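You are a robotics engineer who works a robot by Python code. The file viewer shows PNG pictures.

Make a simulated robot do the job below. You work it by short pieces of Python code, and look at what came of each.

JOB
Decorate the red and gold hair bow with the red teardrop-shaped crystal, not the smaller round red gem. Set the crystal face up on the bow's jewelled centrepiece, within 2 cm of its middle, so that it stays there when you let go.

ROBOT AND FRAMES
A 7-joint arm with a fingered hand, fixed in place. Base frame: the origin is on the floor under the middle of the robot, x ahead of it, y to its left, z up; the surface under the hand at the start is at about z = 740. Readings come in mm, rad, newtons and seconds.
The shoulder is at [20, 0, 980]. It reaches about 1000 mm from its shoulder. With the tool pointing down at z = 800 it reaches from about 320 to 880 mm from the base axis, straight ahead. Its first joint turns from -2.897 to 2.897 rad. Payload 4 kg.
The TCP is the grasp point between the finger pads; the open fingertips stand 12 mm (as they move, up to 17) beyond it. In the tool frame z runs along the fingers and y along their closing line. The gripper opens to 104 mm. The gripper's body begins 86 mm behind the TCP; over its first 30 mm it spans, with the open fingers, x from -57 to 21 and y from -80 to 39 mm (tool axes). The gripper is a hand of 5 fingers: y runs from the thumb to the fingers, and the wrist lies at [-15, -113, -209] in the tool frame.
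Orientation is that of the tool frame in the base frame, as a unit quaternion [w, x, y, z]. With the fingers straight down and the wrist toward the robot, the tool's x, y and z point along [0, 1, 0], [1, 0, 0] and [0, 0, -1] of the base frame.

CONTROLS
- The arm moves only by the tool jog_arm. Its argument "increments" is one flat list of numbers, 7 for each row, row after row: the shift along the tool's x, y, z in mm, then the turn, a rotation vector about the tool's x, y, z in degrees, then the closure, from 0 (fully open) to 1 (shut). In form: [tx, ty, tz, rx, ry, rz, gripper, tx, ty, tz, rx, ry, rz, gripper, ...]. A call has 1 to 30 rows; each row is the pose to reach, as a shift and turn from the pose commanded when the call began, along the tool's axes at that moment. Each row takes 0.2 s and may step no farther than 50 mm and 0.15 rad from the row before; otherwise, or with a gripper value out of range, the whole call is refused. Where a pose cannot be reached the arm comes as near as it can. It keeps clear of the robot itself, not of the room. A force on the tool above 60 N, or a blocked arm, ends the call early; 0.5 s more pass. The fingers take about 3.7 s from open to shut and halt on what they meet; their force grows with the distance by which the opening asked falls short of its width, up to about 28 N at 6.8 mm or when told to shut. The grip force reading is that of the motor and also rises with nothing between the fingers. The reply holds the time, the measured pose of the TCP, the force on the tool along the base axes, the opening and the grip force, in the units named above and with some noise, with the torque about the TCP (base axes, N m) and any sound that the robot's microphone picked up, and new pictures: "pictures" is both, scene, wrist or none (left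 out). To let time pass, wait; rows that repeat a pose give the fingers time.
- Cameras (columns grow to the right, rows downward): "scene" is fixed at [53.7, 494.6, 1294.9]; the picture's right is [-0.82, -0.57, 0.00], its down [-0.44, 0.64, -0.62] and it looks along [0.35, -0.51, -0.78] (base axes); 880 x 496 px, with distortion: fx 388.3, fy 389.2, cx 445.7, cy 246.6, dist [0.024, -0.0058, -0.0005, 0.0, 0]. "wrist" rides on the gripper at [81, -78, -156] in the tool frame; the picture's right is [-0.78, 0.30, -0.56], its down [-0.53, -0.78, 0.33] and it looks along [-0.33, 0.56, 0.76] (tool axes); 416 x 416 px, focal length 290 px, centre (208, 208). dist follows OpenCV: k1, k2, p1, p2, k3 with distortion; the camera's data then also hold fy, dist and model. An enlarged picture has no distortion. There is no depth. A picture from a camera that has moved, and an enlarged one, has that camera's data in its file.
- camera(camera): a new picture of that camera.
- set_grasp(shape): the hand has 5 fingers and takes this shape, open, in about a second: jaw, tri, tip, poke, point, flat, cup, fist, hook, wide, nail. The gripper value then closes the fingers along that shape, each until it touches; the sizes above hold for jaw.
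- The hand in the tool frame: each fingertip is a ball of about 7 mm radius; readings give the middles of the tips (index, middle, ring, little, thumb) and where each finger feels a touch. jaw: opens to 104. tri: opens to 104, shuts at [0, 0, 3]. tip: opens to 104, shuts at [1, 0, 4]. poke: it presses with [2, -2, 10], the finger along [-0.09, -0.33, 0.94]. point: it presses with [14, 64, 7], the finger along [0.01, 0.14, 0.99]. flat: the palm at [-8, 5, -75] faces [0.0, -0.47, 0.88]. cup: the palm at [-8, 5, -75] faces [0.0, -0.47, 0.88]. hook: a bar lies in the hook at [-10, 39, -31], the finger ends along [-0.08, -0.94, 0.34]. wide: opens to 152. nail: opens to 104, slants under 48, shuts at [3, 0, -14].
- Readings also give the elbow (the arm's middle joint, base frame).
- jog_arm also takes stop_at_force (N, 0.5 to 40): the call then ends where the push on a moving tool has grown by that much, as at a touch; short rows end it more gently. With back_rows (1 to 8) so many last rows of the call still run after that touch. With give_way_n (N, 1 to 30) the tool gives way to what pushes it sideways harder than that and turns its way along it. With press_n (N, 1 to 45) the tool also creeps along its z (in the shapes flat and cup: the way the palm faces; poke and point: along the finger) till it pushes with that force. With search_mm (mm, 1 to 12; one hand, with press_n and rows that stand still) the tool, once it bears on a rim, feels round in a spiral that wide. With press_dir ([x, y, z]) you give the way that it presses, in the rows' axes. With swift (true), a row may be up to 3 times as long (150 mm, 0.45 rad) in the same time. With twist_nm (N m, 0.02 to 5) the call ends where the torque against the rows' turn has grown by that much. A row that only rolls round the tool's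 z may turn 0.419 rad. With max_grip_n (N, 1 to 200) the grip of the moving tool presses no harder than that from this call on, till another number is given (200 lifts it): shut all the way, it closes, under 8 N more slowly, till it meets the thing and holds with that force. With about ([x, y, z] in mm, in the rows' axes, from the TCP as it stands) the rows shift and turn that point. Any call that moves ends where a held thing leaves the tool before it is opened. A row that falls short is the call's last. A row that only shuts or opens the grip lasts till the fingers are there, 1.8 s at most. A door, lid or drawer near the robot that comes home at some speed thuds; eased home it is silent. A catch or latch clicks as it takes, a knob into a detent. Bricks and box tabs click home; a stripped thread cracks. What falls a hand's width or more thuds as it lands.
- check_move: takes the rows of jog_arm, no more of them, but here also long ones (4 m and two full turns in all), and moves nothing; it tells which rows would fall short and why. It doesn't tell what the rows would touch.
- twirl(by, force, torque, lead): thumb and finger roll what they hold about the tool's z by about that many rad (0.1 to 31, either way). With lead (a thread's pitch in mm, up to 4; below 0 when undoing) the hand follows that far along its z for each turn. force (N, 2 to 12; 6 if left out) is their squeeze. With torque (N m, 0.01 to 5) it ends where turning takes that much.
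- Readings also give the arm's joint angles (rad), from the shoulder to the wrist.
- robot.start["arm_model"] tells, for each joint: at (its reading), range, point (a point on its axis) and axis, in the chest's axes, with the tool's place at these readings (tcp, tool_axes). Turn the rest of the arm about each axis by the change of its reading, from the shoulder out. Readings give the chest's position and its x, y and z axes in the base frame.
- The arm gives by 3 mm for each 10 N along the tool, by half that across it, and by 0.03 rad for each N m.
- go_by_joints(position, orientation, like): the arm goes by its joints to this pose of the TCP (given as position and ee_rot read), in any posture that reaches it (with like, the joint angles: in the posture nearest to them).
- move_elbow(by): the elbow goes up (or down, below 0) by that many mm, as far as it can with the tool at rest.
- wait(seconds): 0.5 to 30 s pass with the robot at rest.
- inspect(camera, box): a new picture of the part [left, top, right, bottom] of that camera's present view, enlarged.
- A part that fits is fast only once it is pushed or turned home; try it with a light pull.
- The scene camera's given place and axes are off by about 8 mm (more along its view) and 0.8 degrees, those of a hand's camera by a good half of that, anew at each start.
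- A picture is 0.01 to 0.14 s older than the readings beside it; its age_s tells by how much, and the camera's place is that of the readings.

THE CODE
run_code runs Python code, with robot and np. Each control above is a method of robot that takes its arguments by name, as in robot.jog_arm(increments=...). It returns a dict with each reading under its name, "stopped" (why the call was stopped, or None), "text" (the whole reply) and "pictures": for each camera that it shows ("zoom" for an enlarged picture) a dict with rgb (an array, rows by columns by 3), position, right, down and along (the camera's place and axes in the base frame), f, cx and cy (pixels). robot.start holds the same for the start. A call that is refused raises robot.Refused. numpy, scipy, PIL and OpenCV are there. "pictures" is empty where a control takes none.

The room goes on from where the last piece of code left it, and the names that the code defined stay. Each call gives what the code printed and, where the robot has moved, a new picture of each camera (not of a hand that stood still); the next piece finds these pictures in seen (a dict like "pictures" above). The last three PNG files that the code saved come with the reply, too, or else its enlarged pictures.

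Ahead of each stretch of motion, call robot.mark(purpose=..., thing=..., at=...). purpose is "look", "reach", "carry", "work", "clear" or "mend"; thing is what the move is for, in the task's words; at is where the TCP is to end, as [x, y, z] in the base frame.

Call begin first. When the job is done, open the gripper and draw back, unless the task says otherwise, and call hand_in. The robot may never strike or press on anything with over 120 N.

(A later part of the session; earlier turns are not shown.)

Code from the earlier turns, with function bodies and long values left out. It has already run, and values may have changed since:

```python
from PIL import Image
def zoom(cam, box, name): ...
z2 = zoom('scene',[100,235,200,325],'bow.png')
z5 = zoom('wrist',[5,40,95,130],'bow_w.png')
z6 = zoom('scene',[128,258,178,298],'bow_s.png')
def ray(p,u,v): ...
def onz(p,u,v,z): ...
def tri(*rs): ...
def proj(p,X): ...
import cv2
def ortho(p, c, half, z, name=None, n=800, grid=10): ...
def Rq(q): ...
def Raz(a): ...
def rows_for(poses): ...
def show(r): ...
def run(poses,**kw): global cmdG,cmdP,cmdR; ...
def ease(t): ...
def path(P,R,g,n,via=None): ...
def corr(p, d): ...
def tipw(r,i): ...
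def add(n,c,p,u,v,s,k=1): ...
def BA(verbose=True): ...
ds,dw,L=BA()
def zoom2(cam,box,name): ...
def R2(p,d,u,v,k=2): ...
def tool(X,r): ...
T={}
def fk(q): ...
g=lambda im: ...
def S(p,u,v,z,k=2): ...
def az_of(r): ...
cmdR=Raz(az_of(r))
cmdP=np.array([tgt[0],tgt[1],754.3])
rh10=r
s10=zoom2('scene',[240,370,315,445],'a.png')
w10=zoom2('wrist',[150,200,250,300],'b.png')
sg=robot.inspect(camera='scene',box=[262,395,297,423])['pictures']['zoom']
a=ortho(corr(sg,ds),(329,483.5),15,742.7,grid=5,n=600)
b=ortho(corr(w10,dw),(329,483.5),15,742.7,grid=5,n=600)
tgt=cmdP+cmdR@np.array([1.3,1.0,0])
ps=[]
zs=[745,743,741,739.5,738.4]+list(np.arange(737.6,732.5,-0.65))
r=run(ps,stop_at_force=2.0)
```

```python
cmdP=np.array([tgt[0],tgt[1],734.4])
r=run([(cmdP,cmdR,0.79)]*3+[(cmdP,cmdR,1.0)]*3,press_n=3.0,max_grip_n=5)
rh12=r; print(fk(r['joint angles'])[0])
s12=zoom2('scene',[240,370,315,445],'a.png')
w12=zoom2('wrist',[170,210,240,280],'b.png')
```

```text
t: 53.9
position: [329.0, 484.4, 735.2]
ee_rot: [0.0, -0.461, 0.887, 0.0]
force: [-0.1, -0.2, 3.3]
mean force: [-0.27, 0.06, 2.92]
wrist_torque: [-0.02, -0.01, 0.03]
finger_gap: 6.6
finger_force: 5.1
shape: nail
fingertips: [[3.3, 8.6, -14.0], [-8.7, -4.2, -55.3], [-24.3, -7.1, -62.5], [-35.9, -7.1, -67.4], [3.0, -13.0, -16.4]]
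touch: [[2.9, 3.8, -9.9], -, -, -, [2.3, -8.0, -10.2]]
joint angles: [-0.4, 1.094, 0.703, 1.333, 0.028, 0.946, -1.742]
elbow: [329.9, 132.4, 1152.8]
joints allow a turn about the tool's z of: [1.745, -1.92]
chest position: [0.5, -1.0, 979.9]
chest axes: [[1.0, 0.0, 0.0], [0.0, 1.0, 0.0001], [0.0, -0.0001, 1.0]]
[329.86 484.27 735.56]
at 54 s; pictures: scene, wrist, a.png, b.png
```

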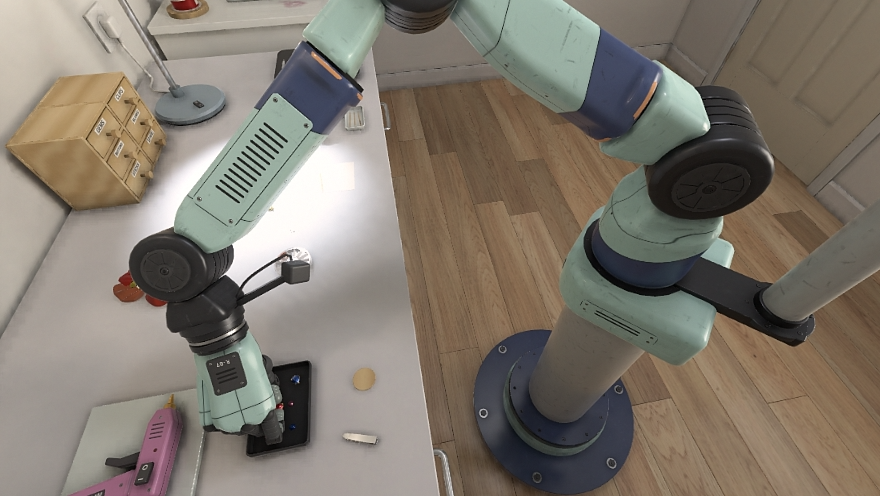

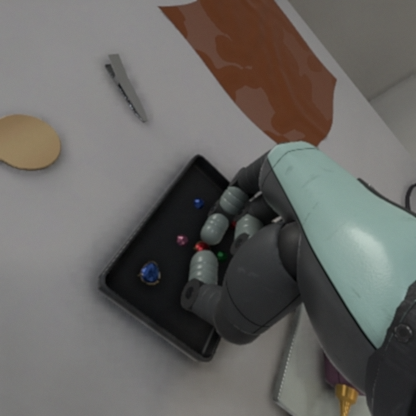

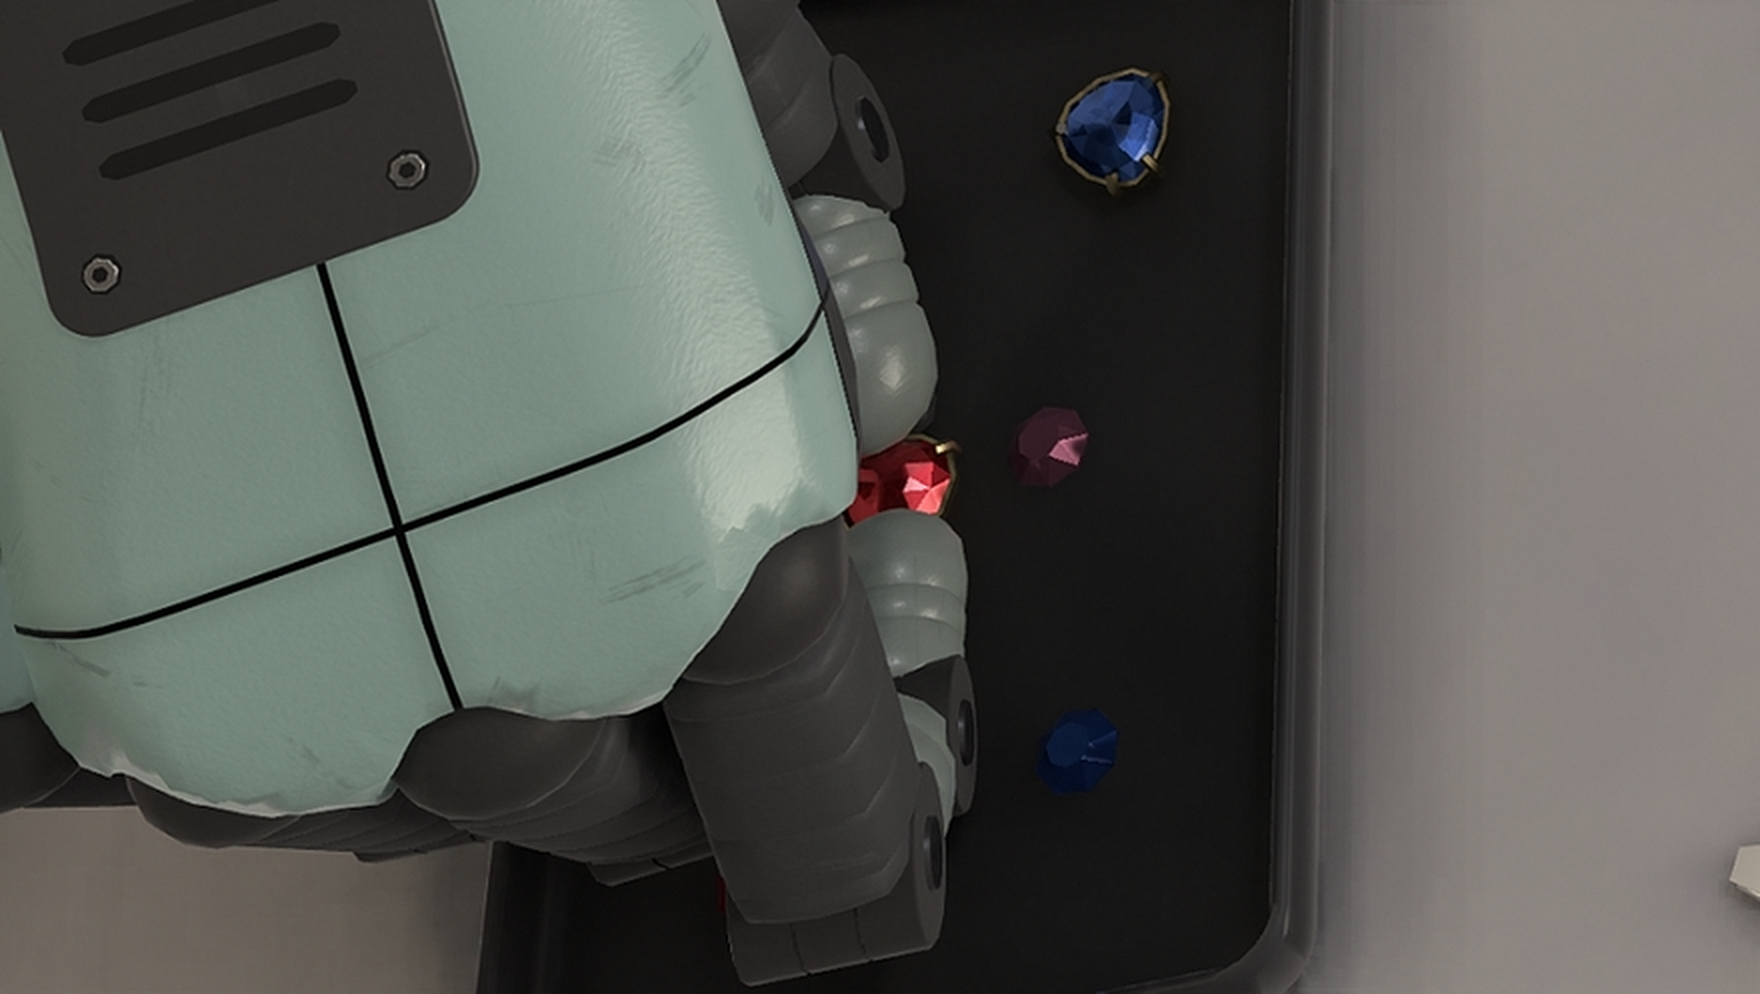

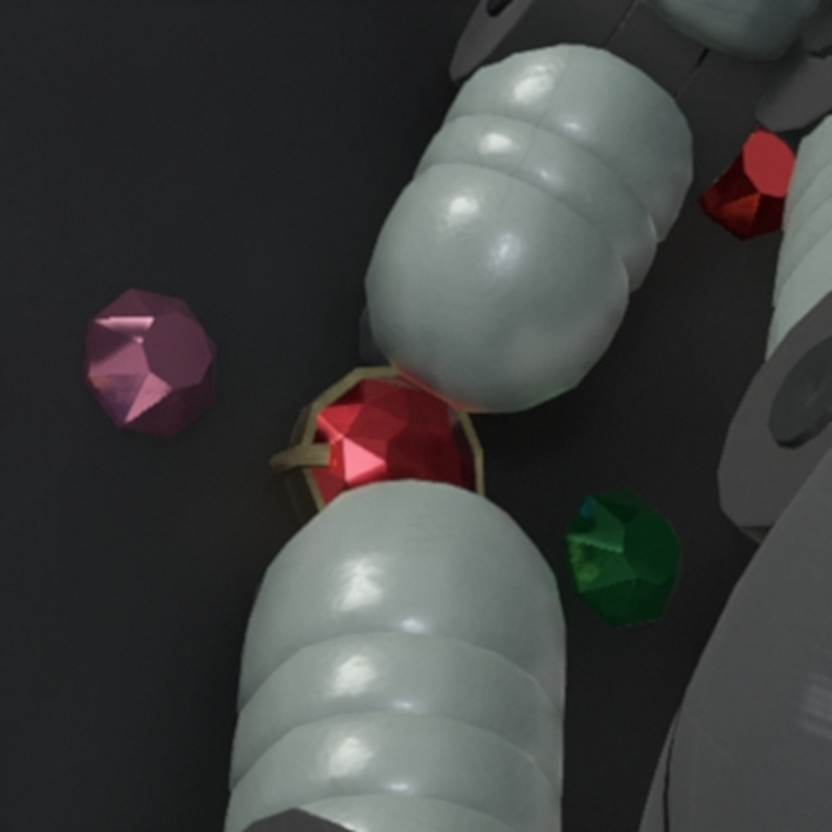

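```python
robot.mark(purpose='carry',thing='red teardrop-shaped crystal',at=[651,461,755])
cmdP[2]=734.4
r=run([(cmdP+[0,0,d],cmdR,1.0) for d in (2,7,14,20,23)])
rh13=r; print(fk(r['joint angles'])[0])
s13=zoom2('scene',[230,355,330,465],'a.png')
w13=zoom2('wrist',[170,210,240,280],'b.png')
```

```text
t: 55.6
position: [330.6, 484.0, 757.0]
ee_rot: [0.0, -0.461, 0.887, 0.0]
force: [0.3, 0.1, -0.1]
wrist_torque: [-0.04, -0.01, 0.0]
finger_gap: 5.9
finger_force: 5.5
shape: nail
fingertips: [[4.3, 7.9, -13.4], [-9.2, -3.3, -57.7], [-24.1, -5.8, -64.7], [-36.9, -5.4, -69.4], [2.3, -13.2, -14.5]]
touch: [[1.4, 2.8, -9.1], -, -, -, [1.0, -7.0, -9.1]]
joint angles: [-0.391, 1.058, 0.716, 1.339, 0.035, 0.972, -1.726]
elbow: [325.8, 127.5, 1168.9]
joints allow a turn about the tool's z of: [4.887, -1.92]
chest position: [0.5, -0.9, 979.9]
chest axes: [[1.0, 0.0, 0.0], [0.0, 1.0, 0.0], [0.0, 0.0, 1.0]]
[329.85 483.53 756.67]
at 56 s; pictures: scene, wrist, a.png, b.png
```

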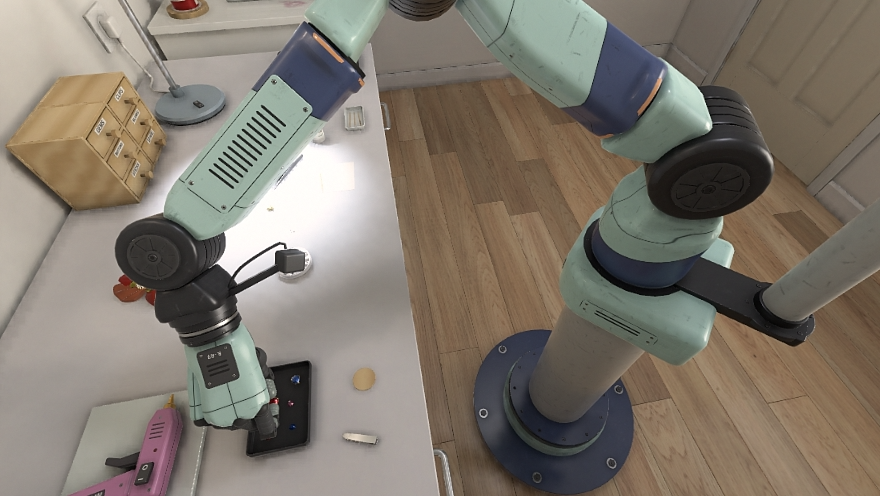

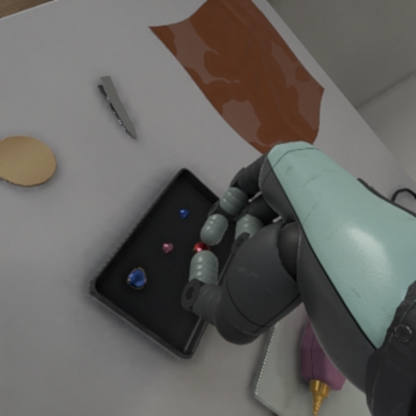

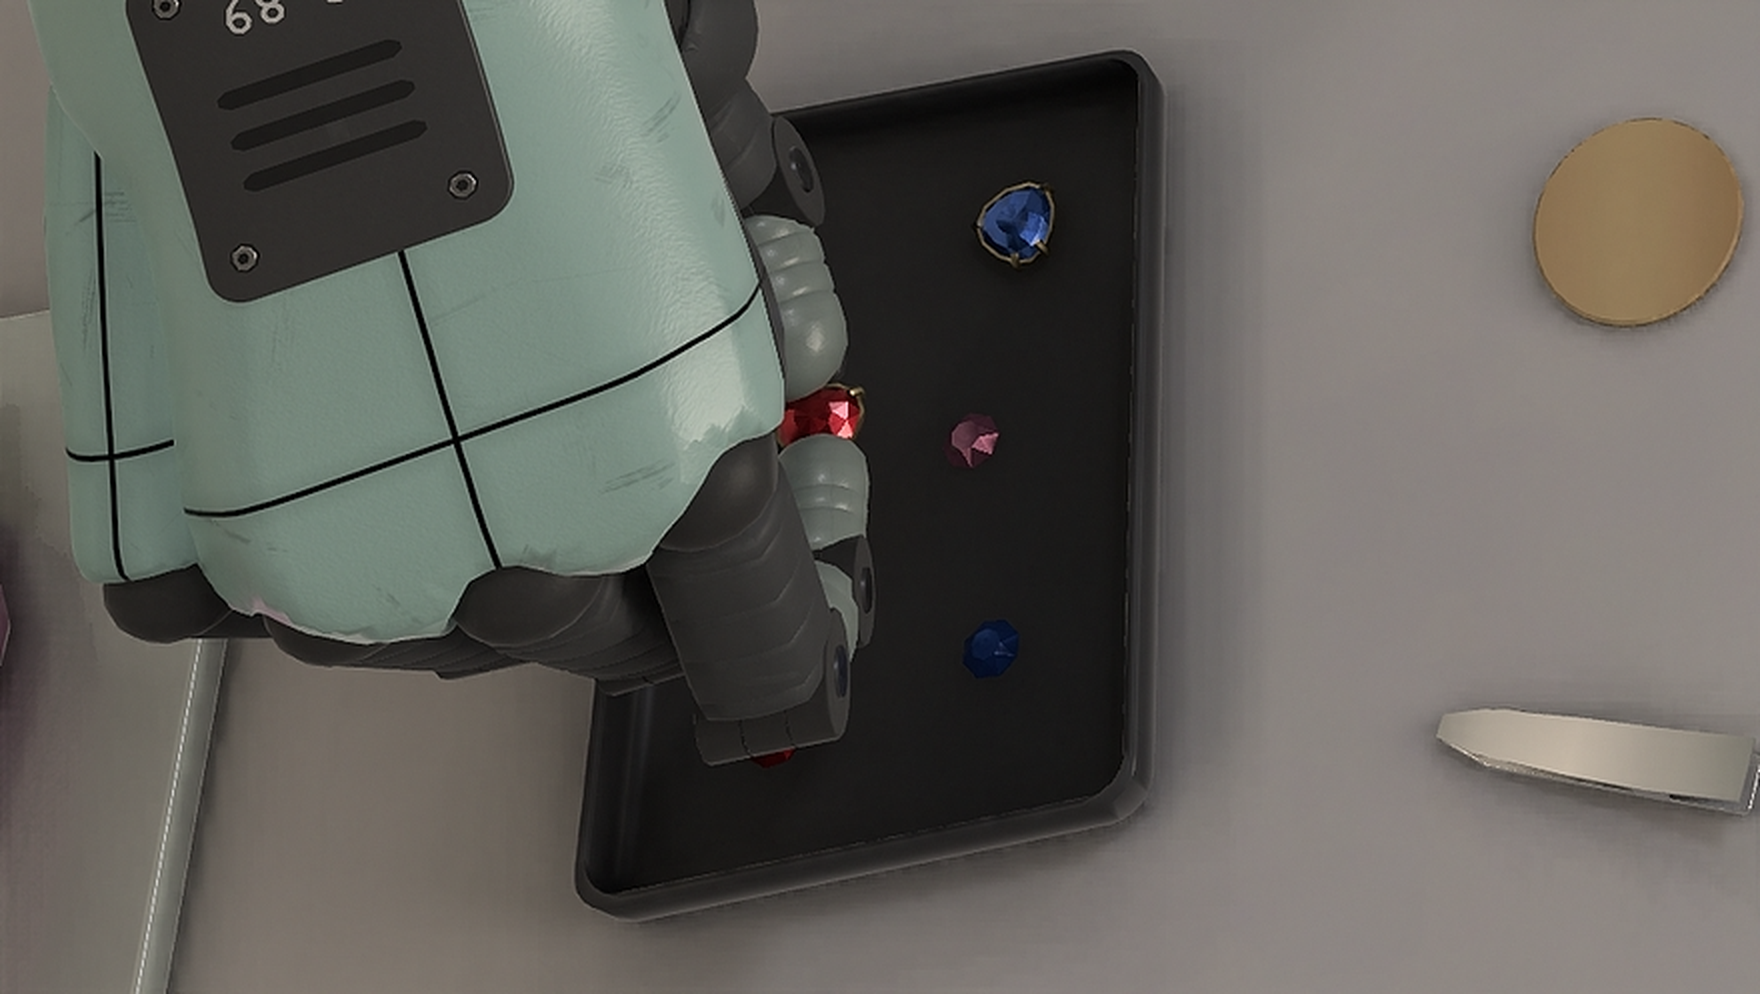

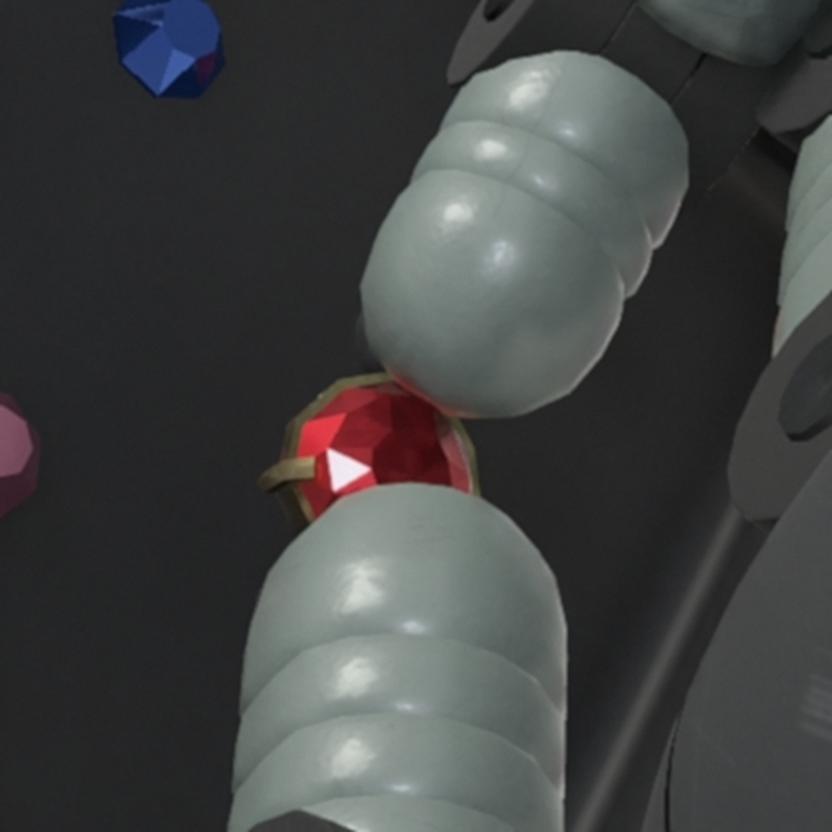

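```python
r=robot.wait(seconds=0.5); print(r['t'],r['finger_gap'],r['finger_force'],r.get('touch'))
w14=robot.inspect(camera='wrist',box=[170,210,240,280])['pictures']['zoom']
c=lambda p:cv2.resize(p['rgb'][160:290,120:260],None,fx=4,fy=4,interpolation=cv2.INTER_CUBIC)
Image.fromarray(g(np.hstack([c(w12),c(w13),c(w14)]))).save('o1.png')
```

```text
56.1 5.9 4.9 [[2.1, 3.4, -9.3], None, None, None, [0.5, -7.1, -8.9]]
at 56 s; pictures: scene, wrist, o1.png
```

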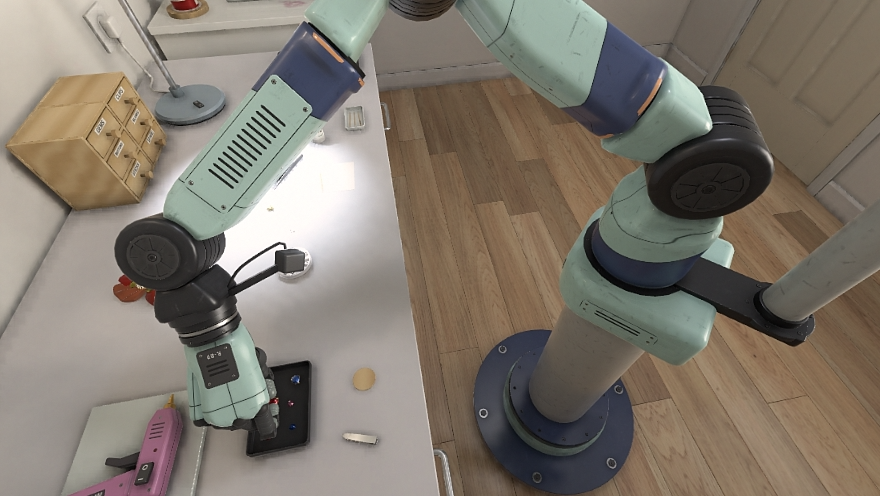

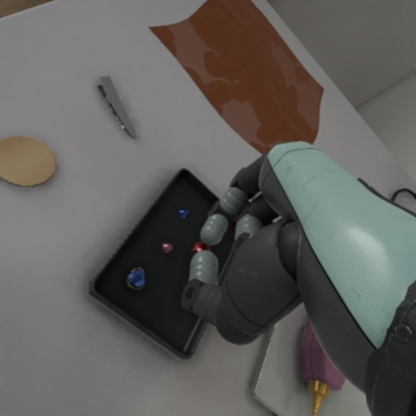

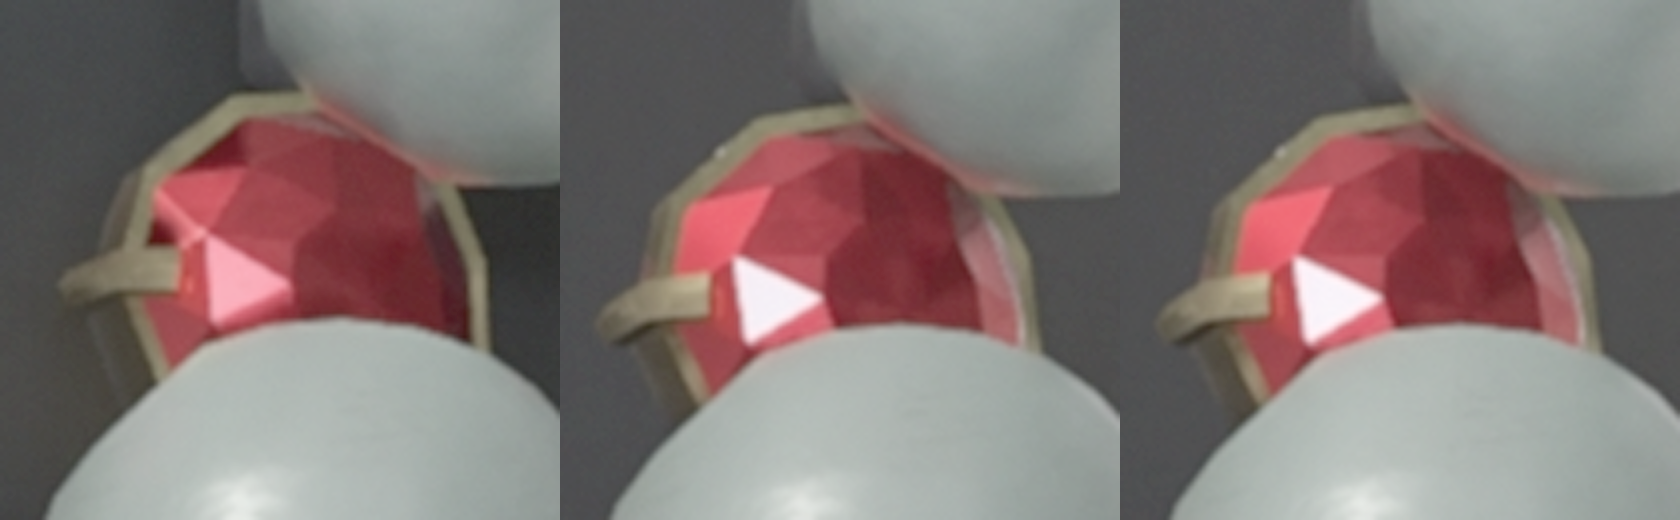

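```python
for n,a,b in [('mid',(445,232),(205,194)),('redcorner',(593,320),(131,339)),('toptip',(497,117),(375,222)),('brown',(284,365),(55,95)),('leaf',(347,270),(152,121)),('gold',(653,243),(236,372)),('leaf2',(447,297),(124,208)),('patt',(320,205),(226,95))]:
    print(n,tri(R2(z2,ds,*a,1),R2(z5,dw,*b,1)))
ps=path((653,461,785),Raz(86),1.0,20,via=[cmdP+[60,-10,45],(620,461,805)])
ck=robot.check_move(increments=rows_for(ps+[((653,461,748),Raz(86),1.0)]))['text']; print(ck)
if ck.startswith('every row'):
    r=run(ps)
    rh15=r; print(fk(r['joint angles'])[0])
    s15=zoom2('scene',[105,240,195,315],'a.png')
    w15=zoom2('wrist',[130,195,250,315],'b.png')
```

```text
mid (array([650.47, 460.42, 756.87]), [np.float64(0.36041244053228044), np.float64(0.3604124405322729)])
redcorner (array([606.05, 452.59, 737.92]), [np.float64(0.45415336080782087), np.float64(0.4541533608080069)])
toptip (array([692.33, 426.4 , 743.76]), [np.float64(0.44595400673732494), np.float64(0.4459540067371736)])
brown (array([662.28, 511.53, 740.93]), [np.float64(1.3308927140854552), np.float64(1.3308927140853906)])
leaf (array([662.29, 483.78, 756.08]), [np.float64(0.5175179295411115), np.float64(0.5175179295412056)])
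gold (array([615.91, 426.76, 738.22]), [np.float64(0.061340213187015886), np.float64(0.06134021318713316)])
leaf2 (array([631.82, 472.57, 753.94]), [np.float64(0.5441192480351953), np.float64(0.5441192480353749)])
patt (array([684.92, 475.5 , 760.25]), [np.float64(1.2876064067185775), np.float64(1.2876064067184543)])
every row is in reach
fingertips at the last pose, as now bent (base frame): [[649.0, 470.0, 762.0], [661.0, 458.0, 805.0], [676.0, 454.0, 812.0], [688.0, 453.0, 817.0], [649.0, 449.0, 763.0]]
t: 60.7
position: [651.6, 461.5, 785.8]
ee_rot: [0.002, 0.034, 0.999, 0.001]
force: [0.5, 0.2, -0.4]
wrist_torque: [-0.01, -0.03, -0.01]
finger_gap: 4.9
finger_force: 5.3
shape: nail
fingertips: [[4.3, 7.9, -13.4], [-9.2, -3.3, -57.7], [-24.8, -4.9, -64.3], [-36.9, -5.4, -69.4], [1.3, -12.5, -14.4]]
touch: [[3.0, 3.0, -8.2], -, -, -, [2.3, -7.9, -8.0]]
joint angles: [-0.365, 1.286, 0.475, 0.592, 0.126, 0.962, -1.131]
elbow: [361.6, 131.0, 1087.0]
joints allow a turn about the tool's z of: [2.269, -0.175]
chest position: [0.5, -0.9, 979.9]
chest axes: [[1.0, 0.0, 0.0], [0.0, 1.0, 0.0], [0.0, 0.0, 1.0]]
[652.15 461.15 785.23]
at 61 s; pictures: scene, wrist, a.png, b.png
```

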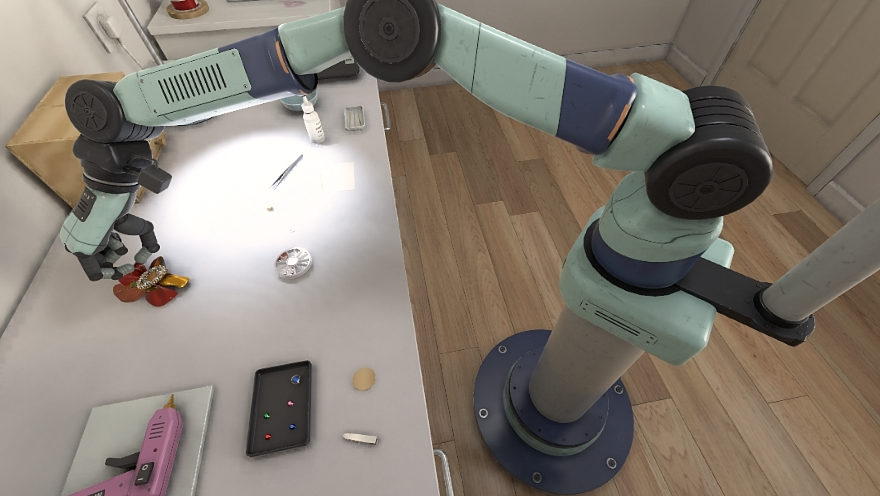

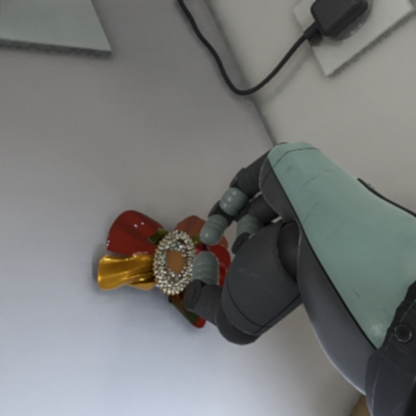

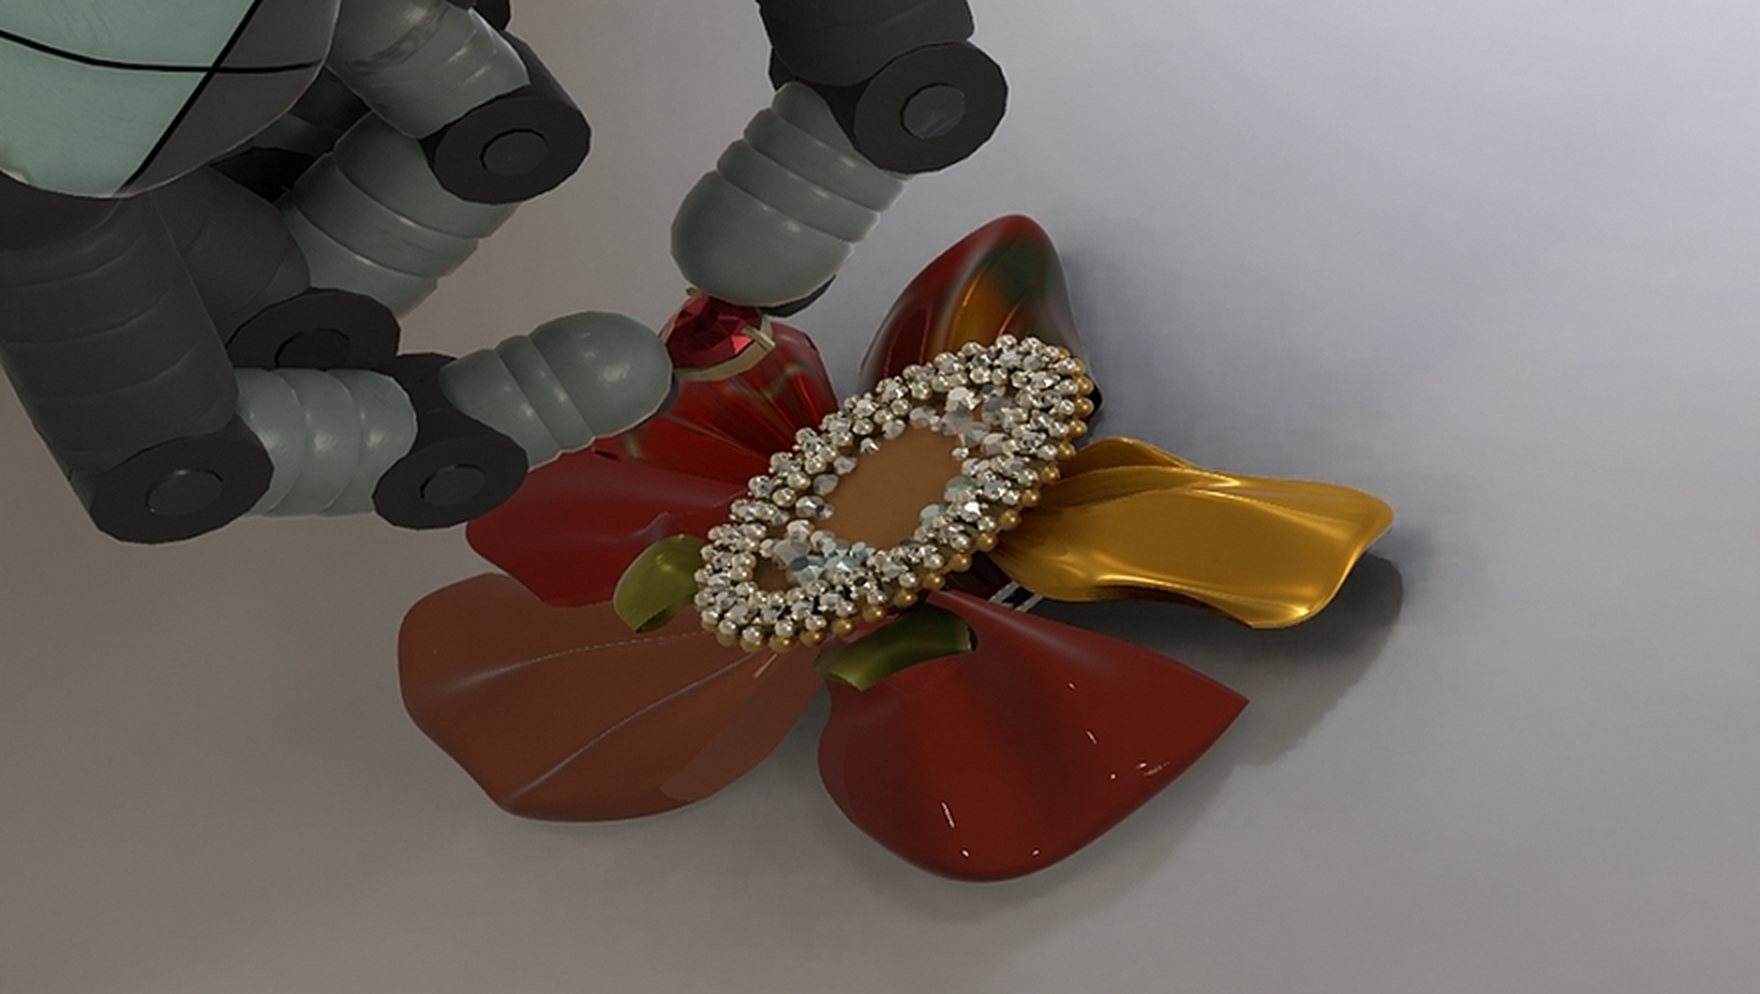

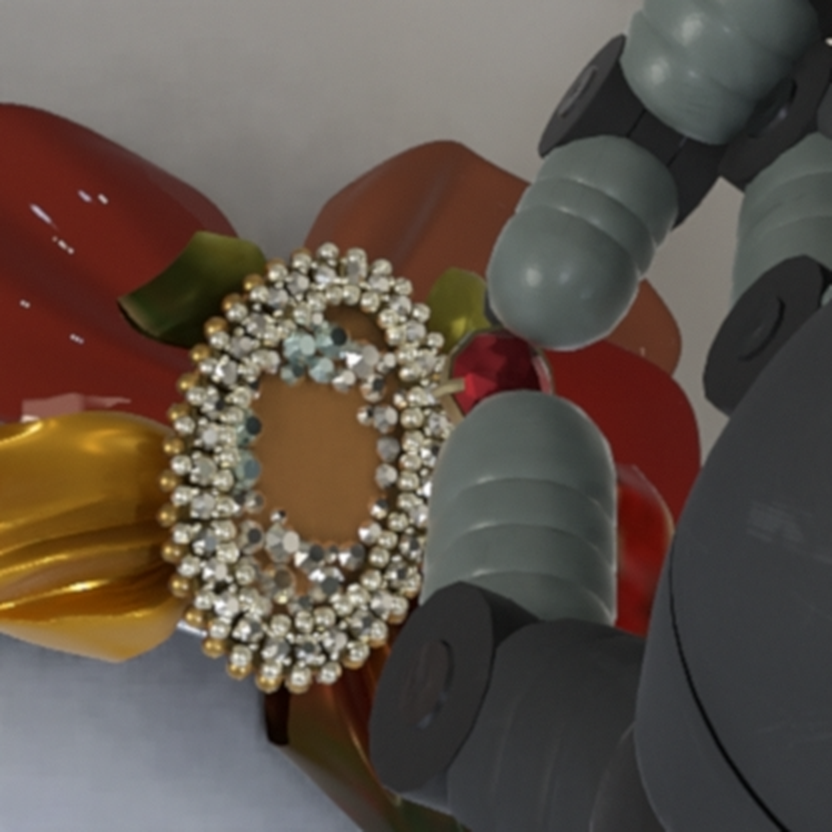

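```python
for n,a,b in [('prong',(750,331),(460,385)),('gem',(712,335),(498,385)),('pad',(890,487),(318,460)),('st1',(826,486),(387,448)),('st2',(845,465),(387,476)),('st3',(958,489),(247,468)),('st4',(932,517),(250,428)),('st5',(822,512),(367,413)),('st6',(790,548),(360,358)),('st7',(961,454),(279,517)),('iDIP',(451,487),(578,92)),('tIP',(935,110),(428,682)),('itip',(606,372),(565,274)),('ttip',(750,235),(524,478))]:
    X,e=tri(R2(s15,ds,*a),R2(w15,dw,*b)); T[n]=X; print(n,X,tool(X,rh15),round(e[0],2))
zc=T['st1'][2]
a=ortho(corr(z6,ds),T['pad'],30,zc,grid=5,n=700); b=ortho(corr(w15,dw),T['pad'],30,zc,grid=5,n=700)
Image.fromarray(np.hstack([a,b])).save('o1.png')
w16=robot.inspect(camera='wrist',box=[170,210,240,280])['pictures']['zoom']
Image.fromarray(g(np.hstack([c(w12),c(w14),c(w16)]))).save('o2.png')
```

```text
prong [641.78 458.72 795.62] [ 9.57 -3.42 -9.87] 0.33
gem [646.34 461.33 794.21] [ 5.2  -0.51 -8.44] 0.53
pad [645.41 460.32 762.1 ] [ 6.19 -1.65 23.67] 0.54
st1 [652.42 464.75 761.89] [-0.51  3.25 23.92] 0.34
st2 [653.2  461.79 762.15] [-1.48  0.35 23.66] 0.27
st3 [638.09 455.99 762.46] [13.2  -6.47 23.27] 0.37
st4 [637.1  460.02 762.24] [14.46 -2.51 23.49] 0.4
st5 [648.9  467.13 762.19] [ 3.17  5.38 23.61] 0.35
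st6 [645.94 472.08 763.11] [ 6.45 10.12 22.68] 0.52
st7 [643.15 452.92 762.01] [ 7.94 -9.19 23.74] 0.29
iDIP [643.12 489.61 800.26] [ 10.31  27.5  -14.45] 0.62
tIP [640.19 429.6  807.46] [  9.13 -32.56 -21.76] 0.19
itip [647.06 471.64 798.6 ] [  5.17   9.84 -12.8 ] 0.19
ttip [647.44 451.2  801.52] [  3.39 -10.53 -15.75] 0.65
at 61 s; pictures: o1.png, o2.png
```

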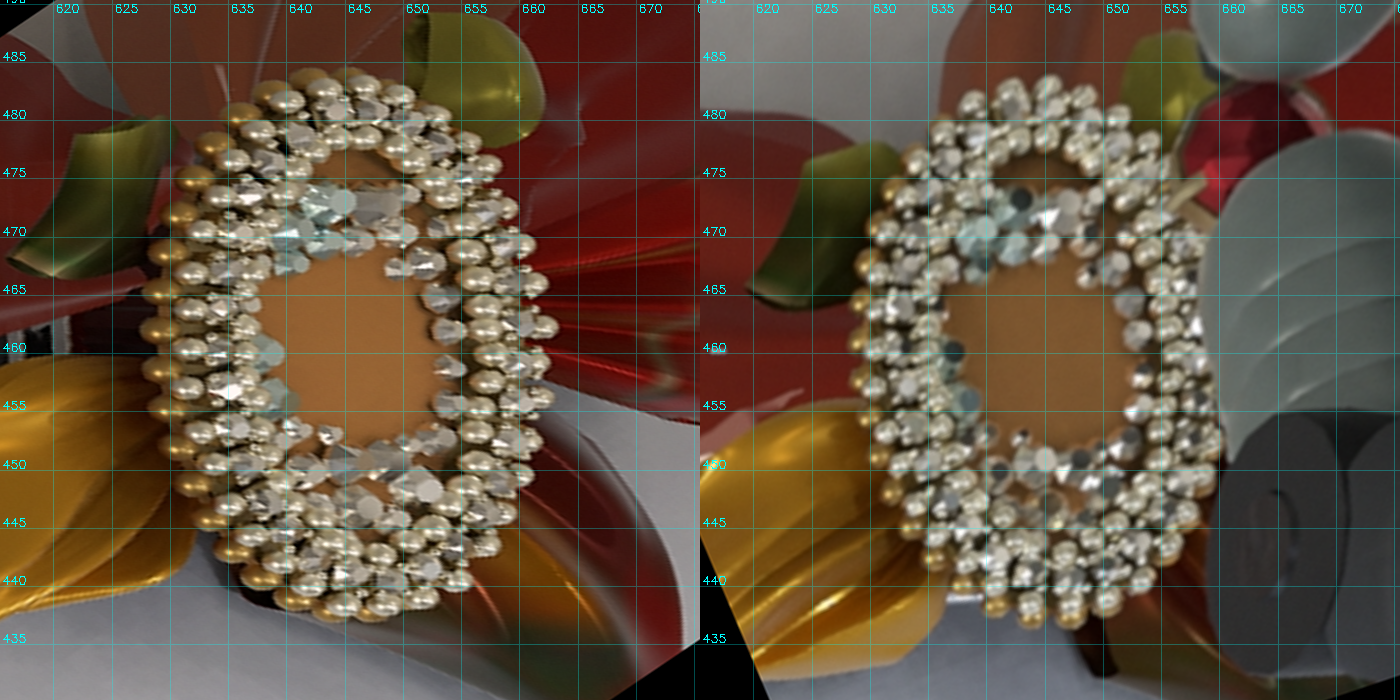

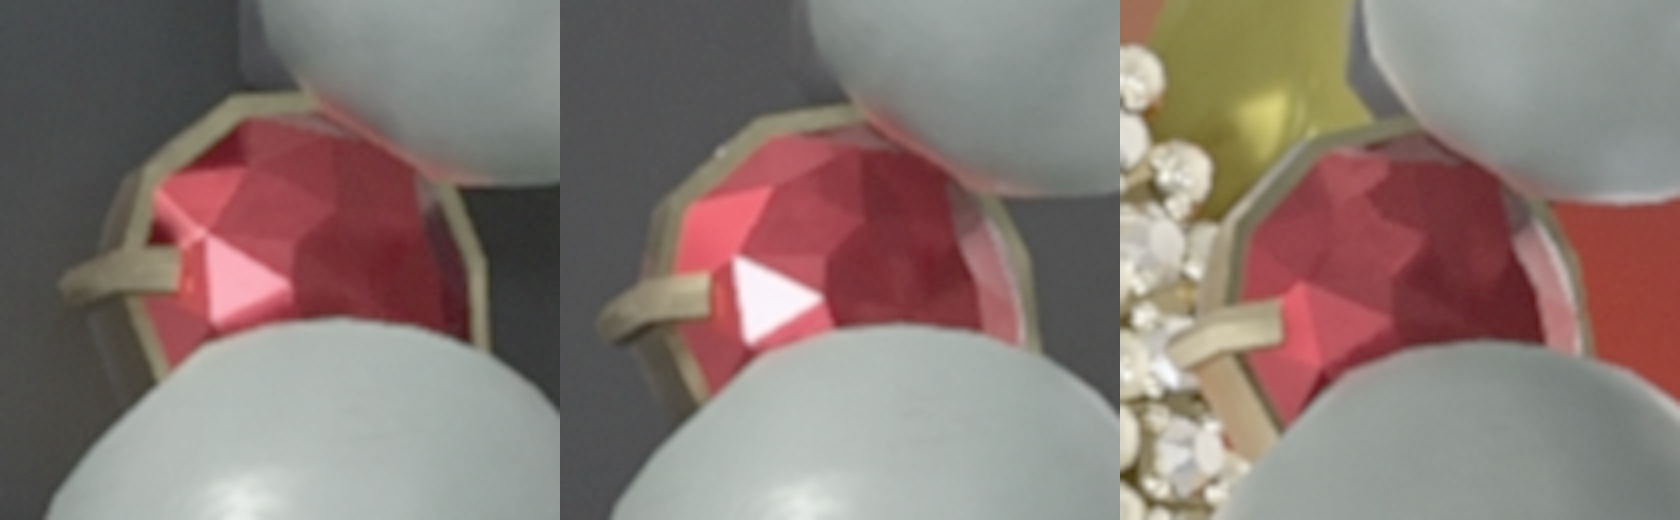

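```python
robot.mark(purpose='carry',thing='red teardrop-shaped crystal',at=[650.5,460.3,756])
tgt=cmdP+np.array([-1.1,-1.0,0])
ps=[]
zs=[783.5,779.5,774.5,769.5,765.5,762.5,760.6,759.4]+list(np.arange(758.7,752.5,-0.45))
for i,z in enumerate(zs):
    s=min(1,(i+1)/4); P=cmdP+(tgt-cmdP)*s; P[2]=z; ps.append((P,cmdR,1.0))
r=run(ps,stop_at_force=1.2)
rh17=r; print(tgt,fk(r['joint angles'])[0])
s17=zoom2('scene',[105,240,195,315],'a.png')
w17=zoom2('wrist',[145,190,265,310],'b.png')
```

```text
t: 64.7
position: [650.9, 460.5, 756.8]
ee_rot: [0.002, 0.034, 0.999, 0.0]
force: [-0.3, 0.5, 0.2]
wrist_torque: [0.02, 0.0, 0.01]
finger_gap: 4.1
finger_force: 4.5
shape: nail
fingertips: [[4.4, 8.2, -13.3], [-9.2, -3.3, -57.7], [-24.8, -4.9, -64.3], [-36.9, -5.4, -69.4], [2.4, -12.4, -15.5]]
touch: [[3.1, 4.7, -7.8], -, -, -, [1.3, -7.8, -7.5]]
joint angles: [-0.361, 1.321, 0.478, 0.602, 0.127, 0.925, -1.154]
elbow: [363.5, 131.5, 1072.9]
joints allow a turn about the tool's z of: [2.269, -0.175]
chest position: [0.5, -0.9, 979.9]
chest axes: [[1.0, 0.0, 0.0], [0.0, 1.0, 0.0], [0.0, 0.0, 1.0]]
stopped in row 17: the force on the tool changed by as much as was asked; the commanded pose now lies on the row's line, as far along as the tool got
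[651.9 460.  785. ] [651.52 459.86 757.  ]
at 65 s; pictures: scene, wrist, a.png, b.png
```

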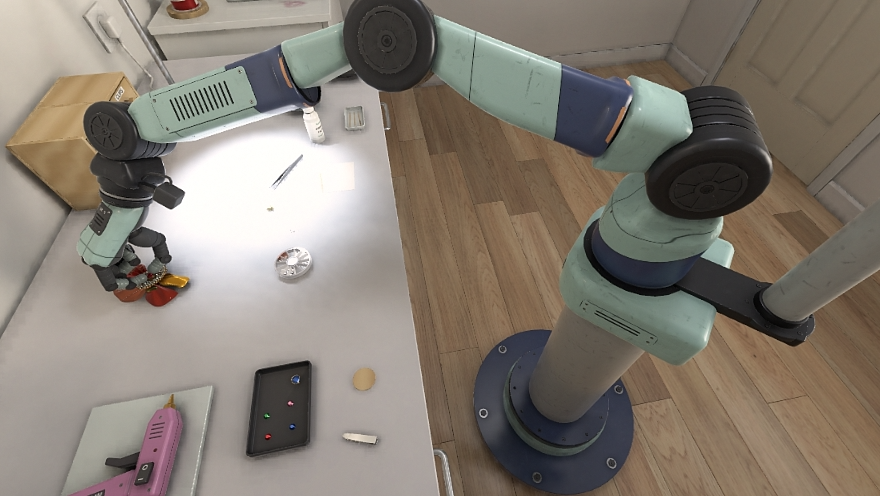

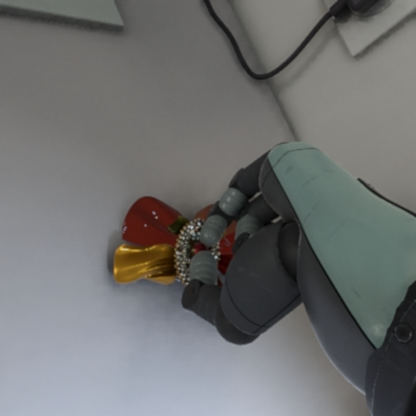

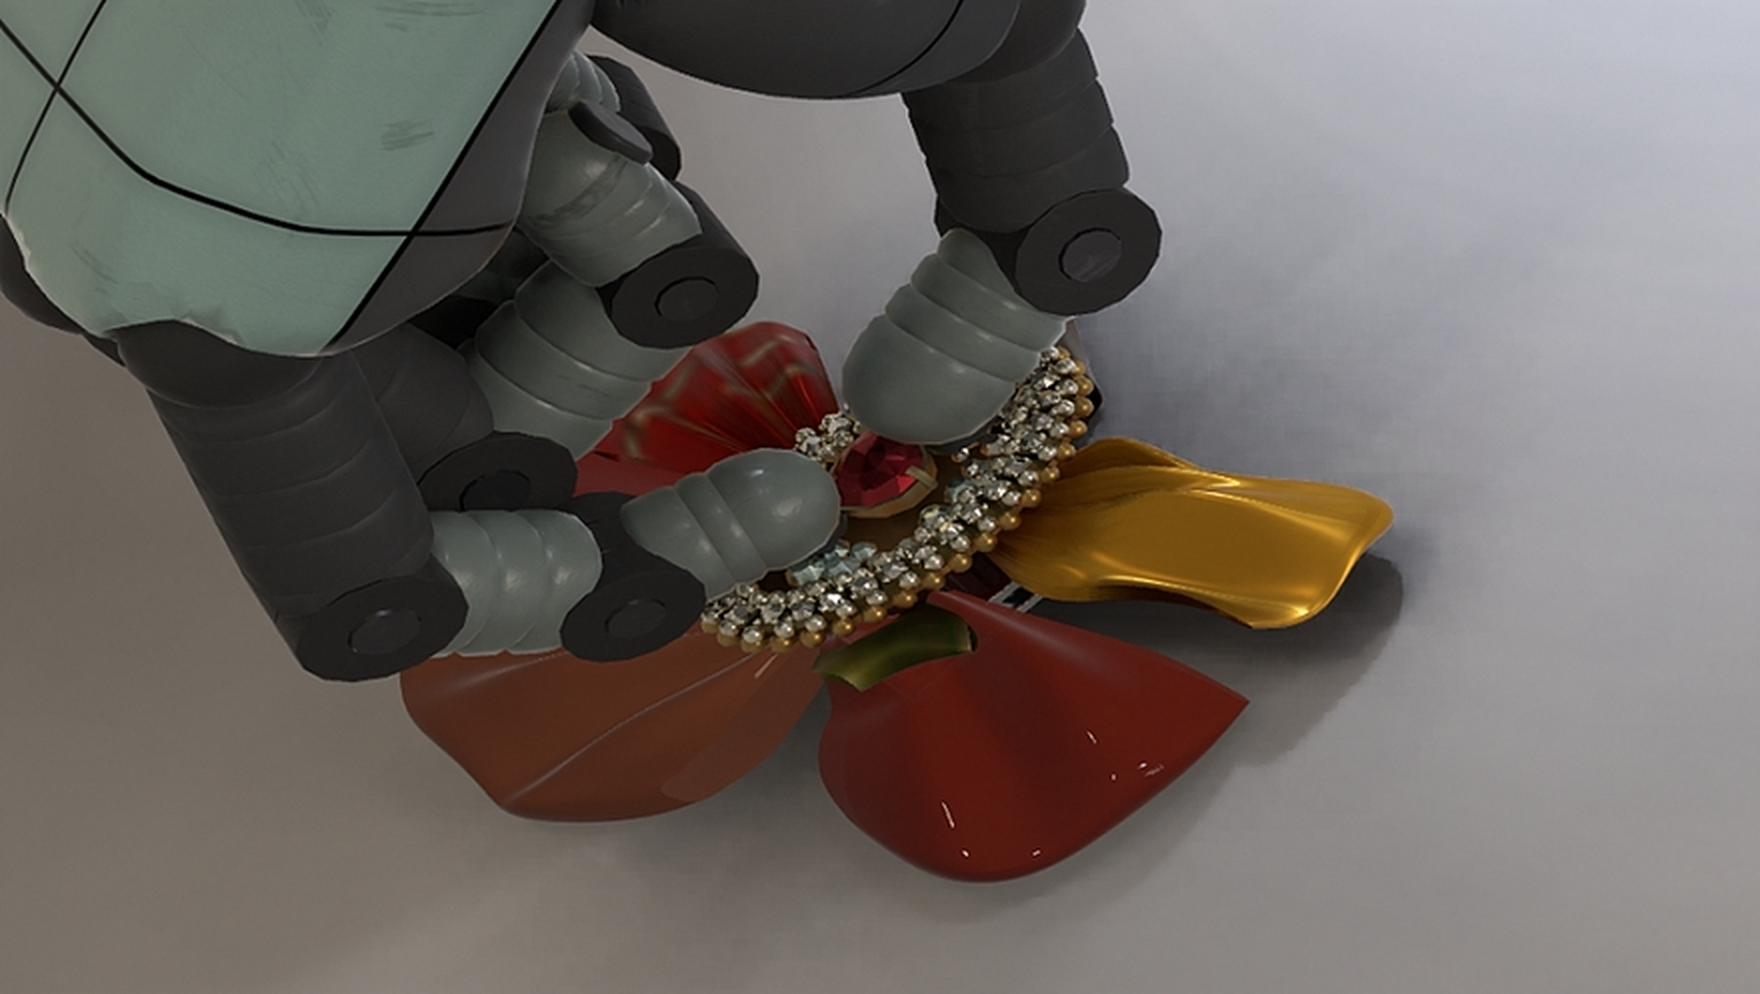

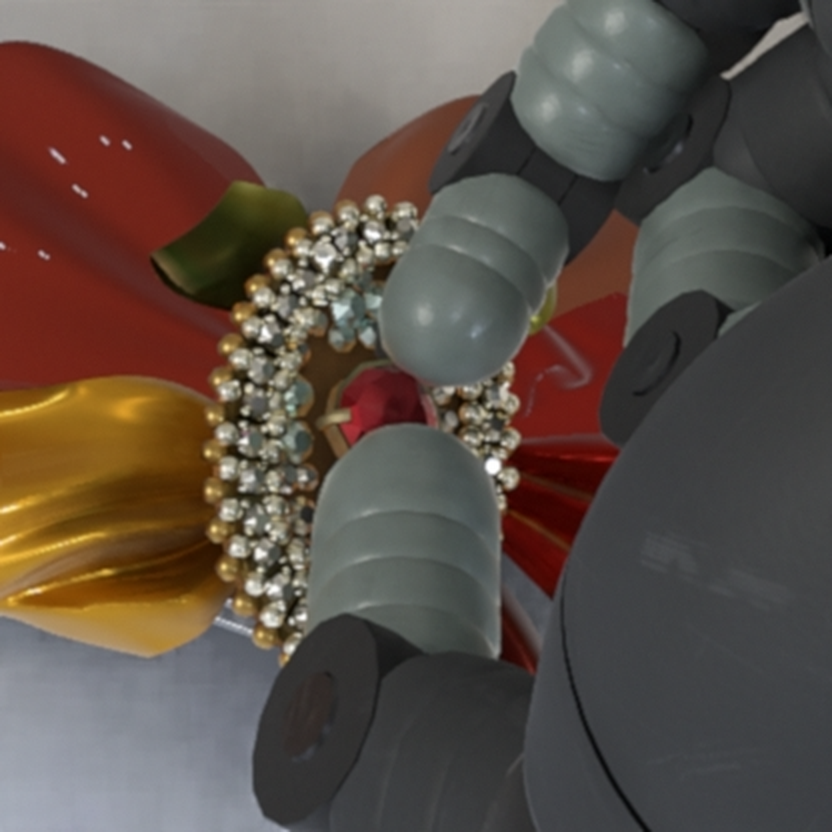

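```python
robot.mark(purpose='clear',thing='red teardrop-shaped crystal',at=[600,420,860])
cmdP=np.array([tgt[0],tgt[1],756.8])
r=run([(cmdP,cmdR,gg) for gg in (0.93,0.89,0.84)])
rh18=r
s18=zoom2('scene',[120,255,180,305],'a.png')
w18=zoom2('wrist',[145,190,265,310],'b.png')
```

```text
t: 66.3
position: [650.9, 460.6, 756.7]
ee_rot: [0.002, 0.034, 0.999, 0.0]
force: [0.3, 0.2, 0.4]
mean force: [0.01, -0.15, 0.06]
wrist_torque: [0.0, 0.01, -0.01]
finger_gap: 17.3
finger_force: 0.1
shape: nail
fingertips: [[2.8, 15.3, -13.3], [-9.0, -4.1, -46.9], [-24.3, -6.7, -56.2], [-36.2, -7.2, -62.6], [2.1, -16.9, -15.8]]
joint angles: [-0.361, 1.321, 0.476, 0.602, 0.127, 0.925, -1.154]
elbow: [363.5, 131.5, 1072.9]
joints allow a turn about the tool's z of: [2.269, -0.175]
chest position: [0.5, -0.9, 979.9]
chest axes: [[1.0, 0.0, 0.0], [0.0, 1.0, 0.0], [0.0, 0.0, 1.0]]
at 66 s; pictures: scene, wrist, a.png, b.png
```

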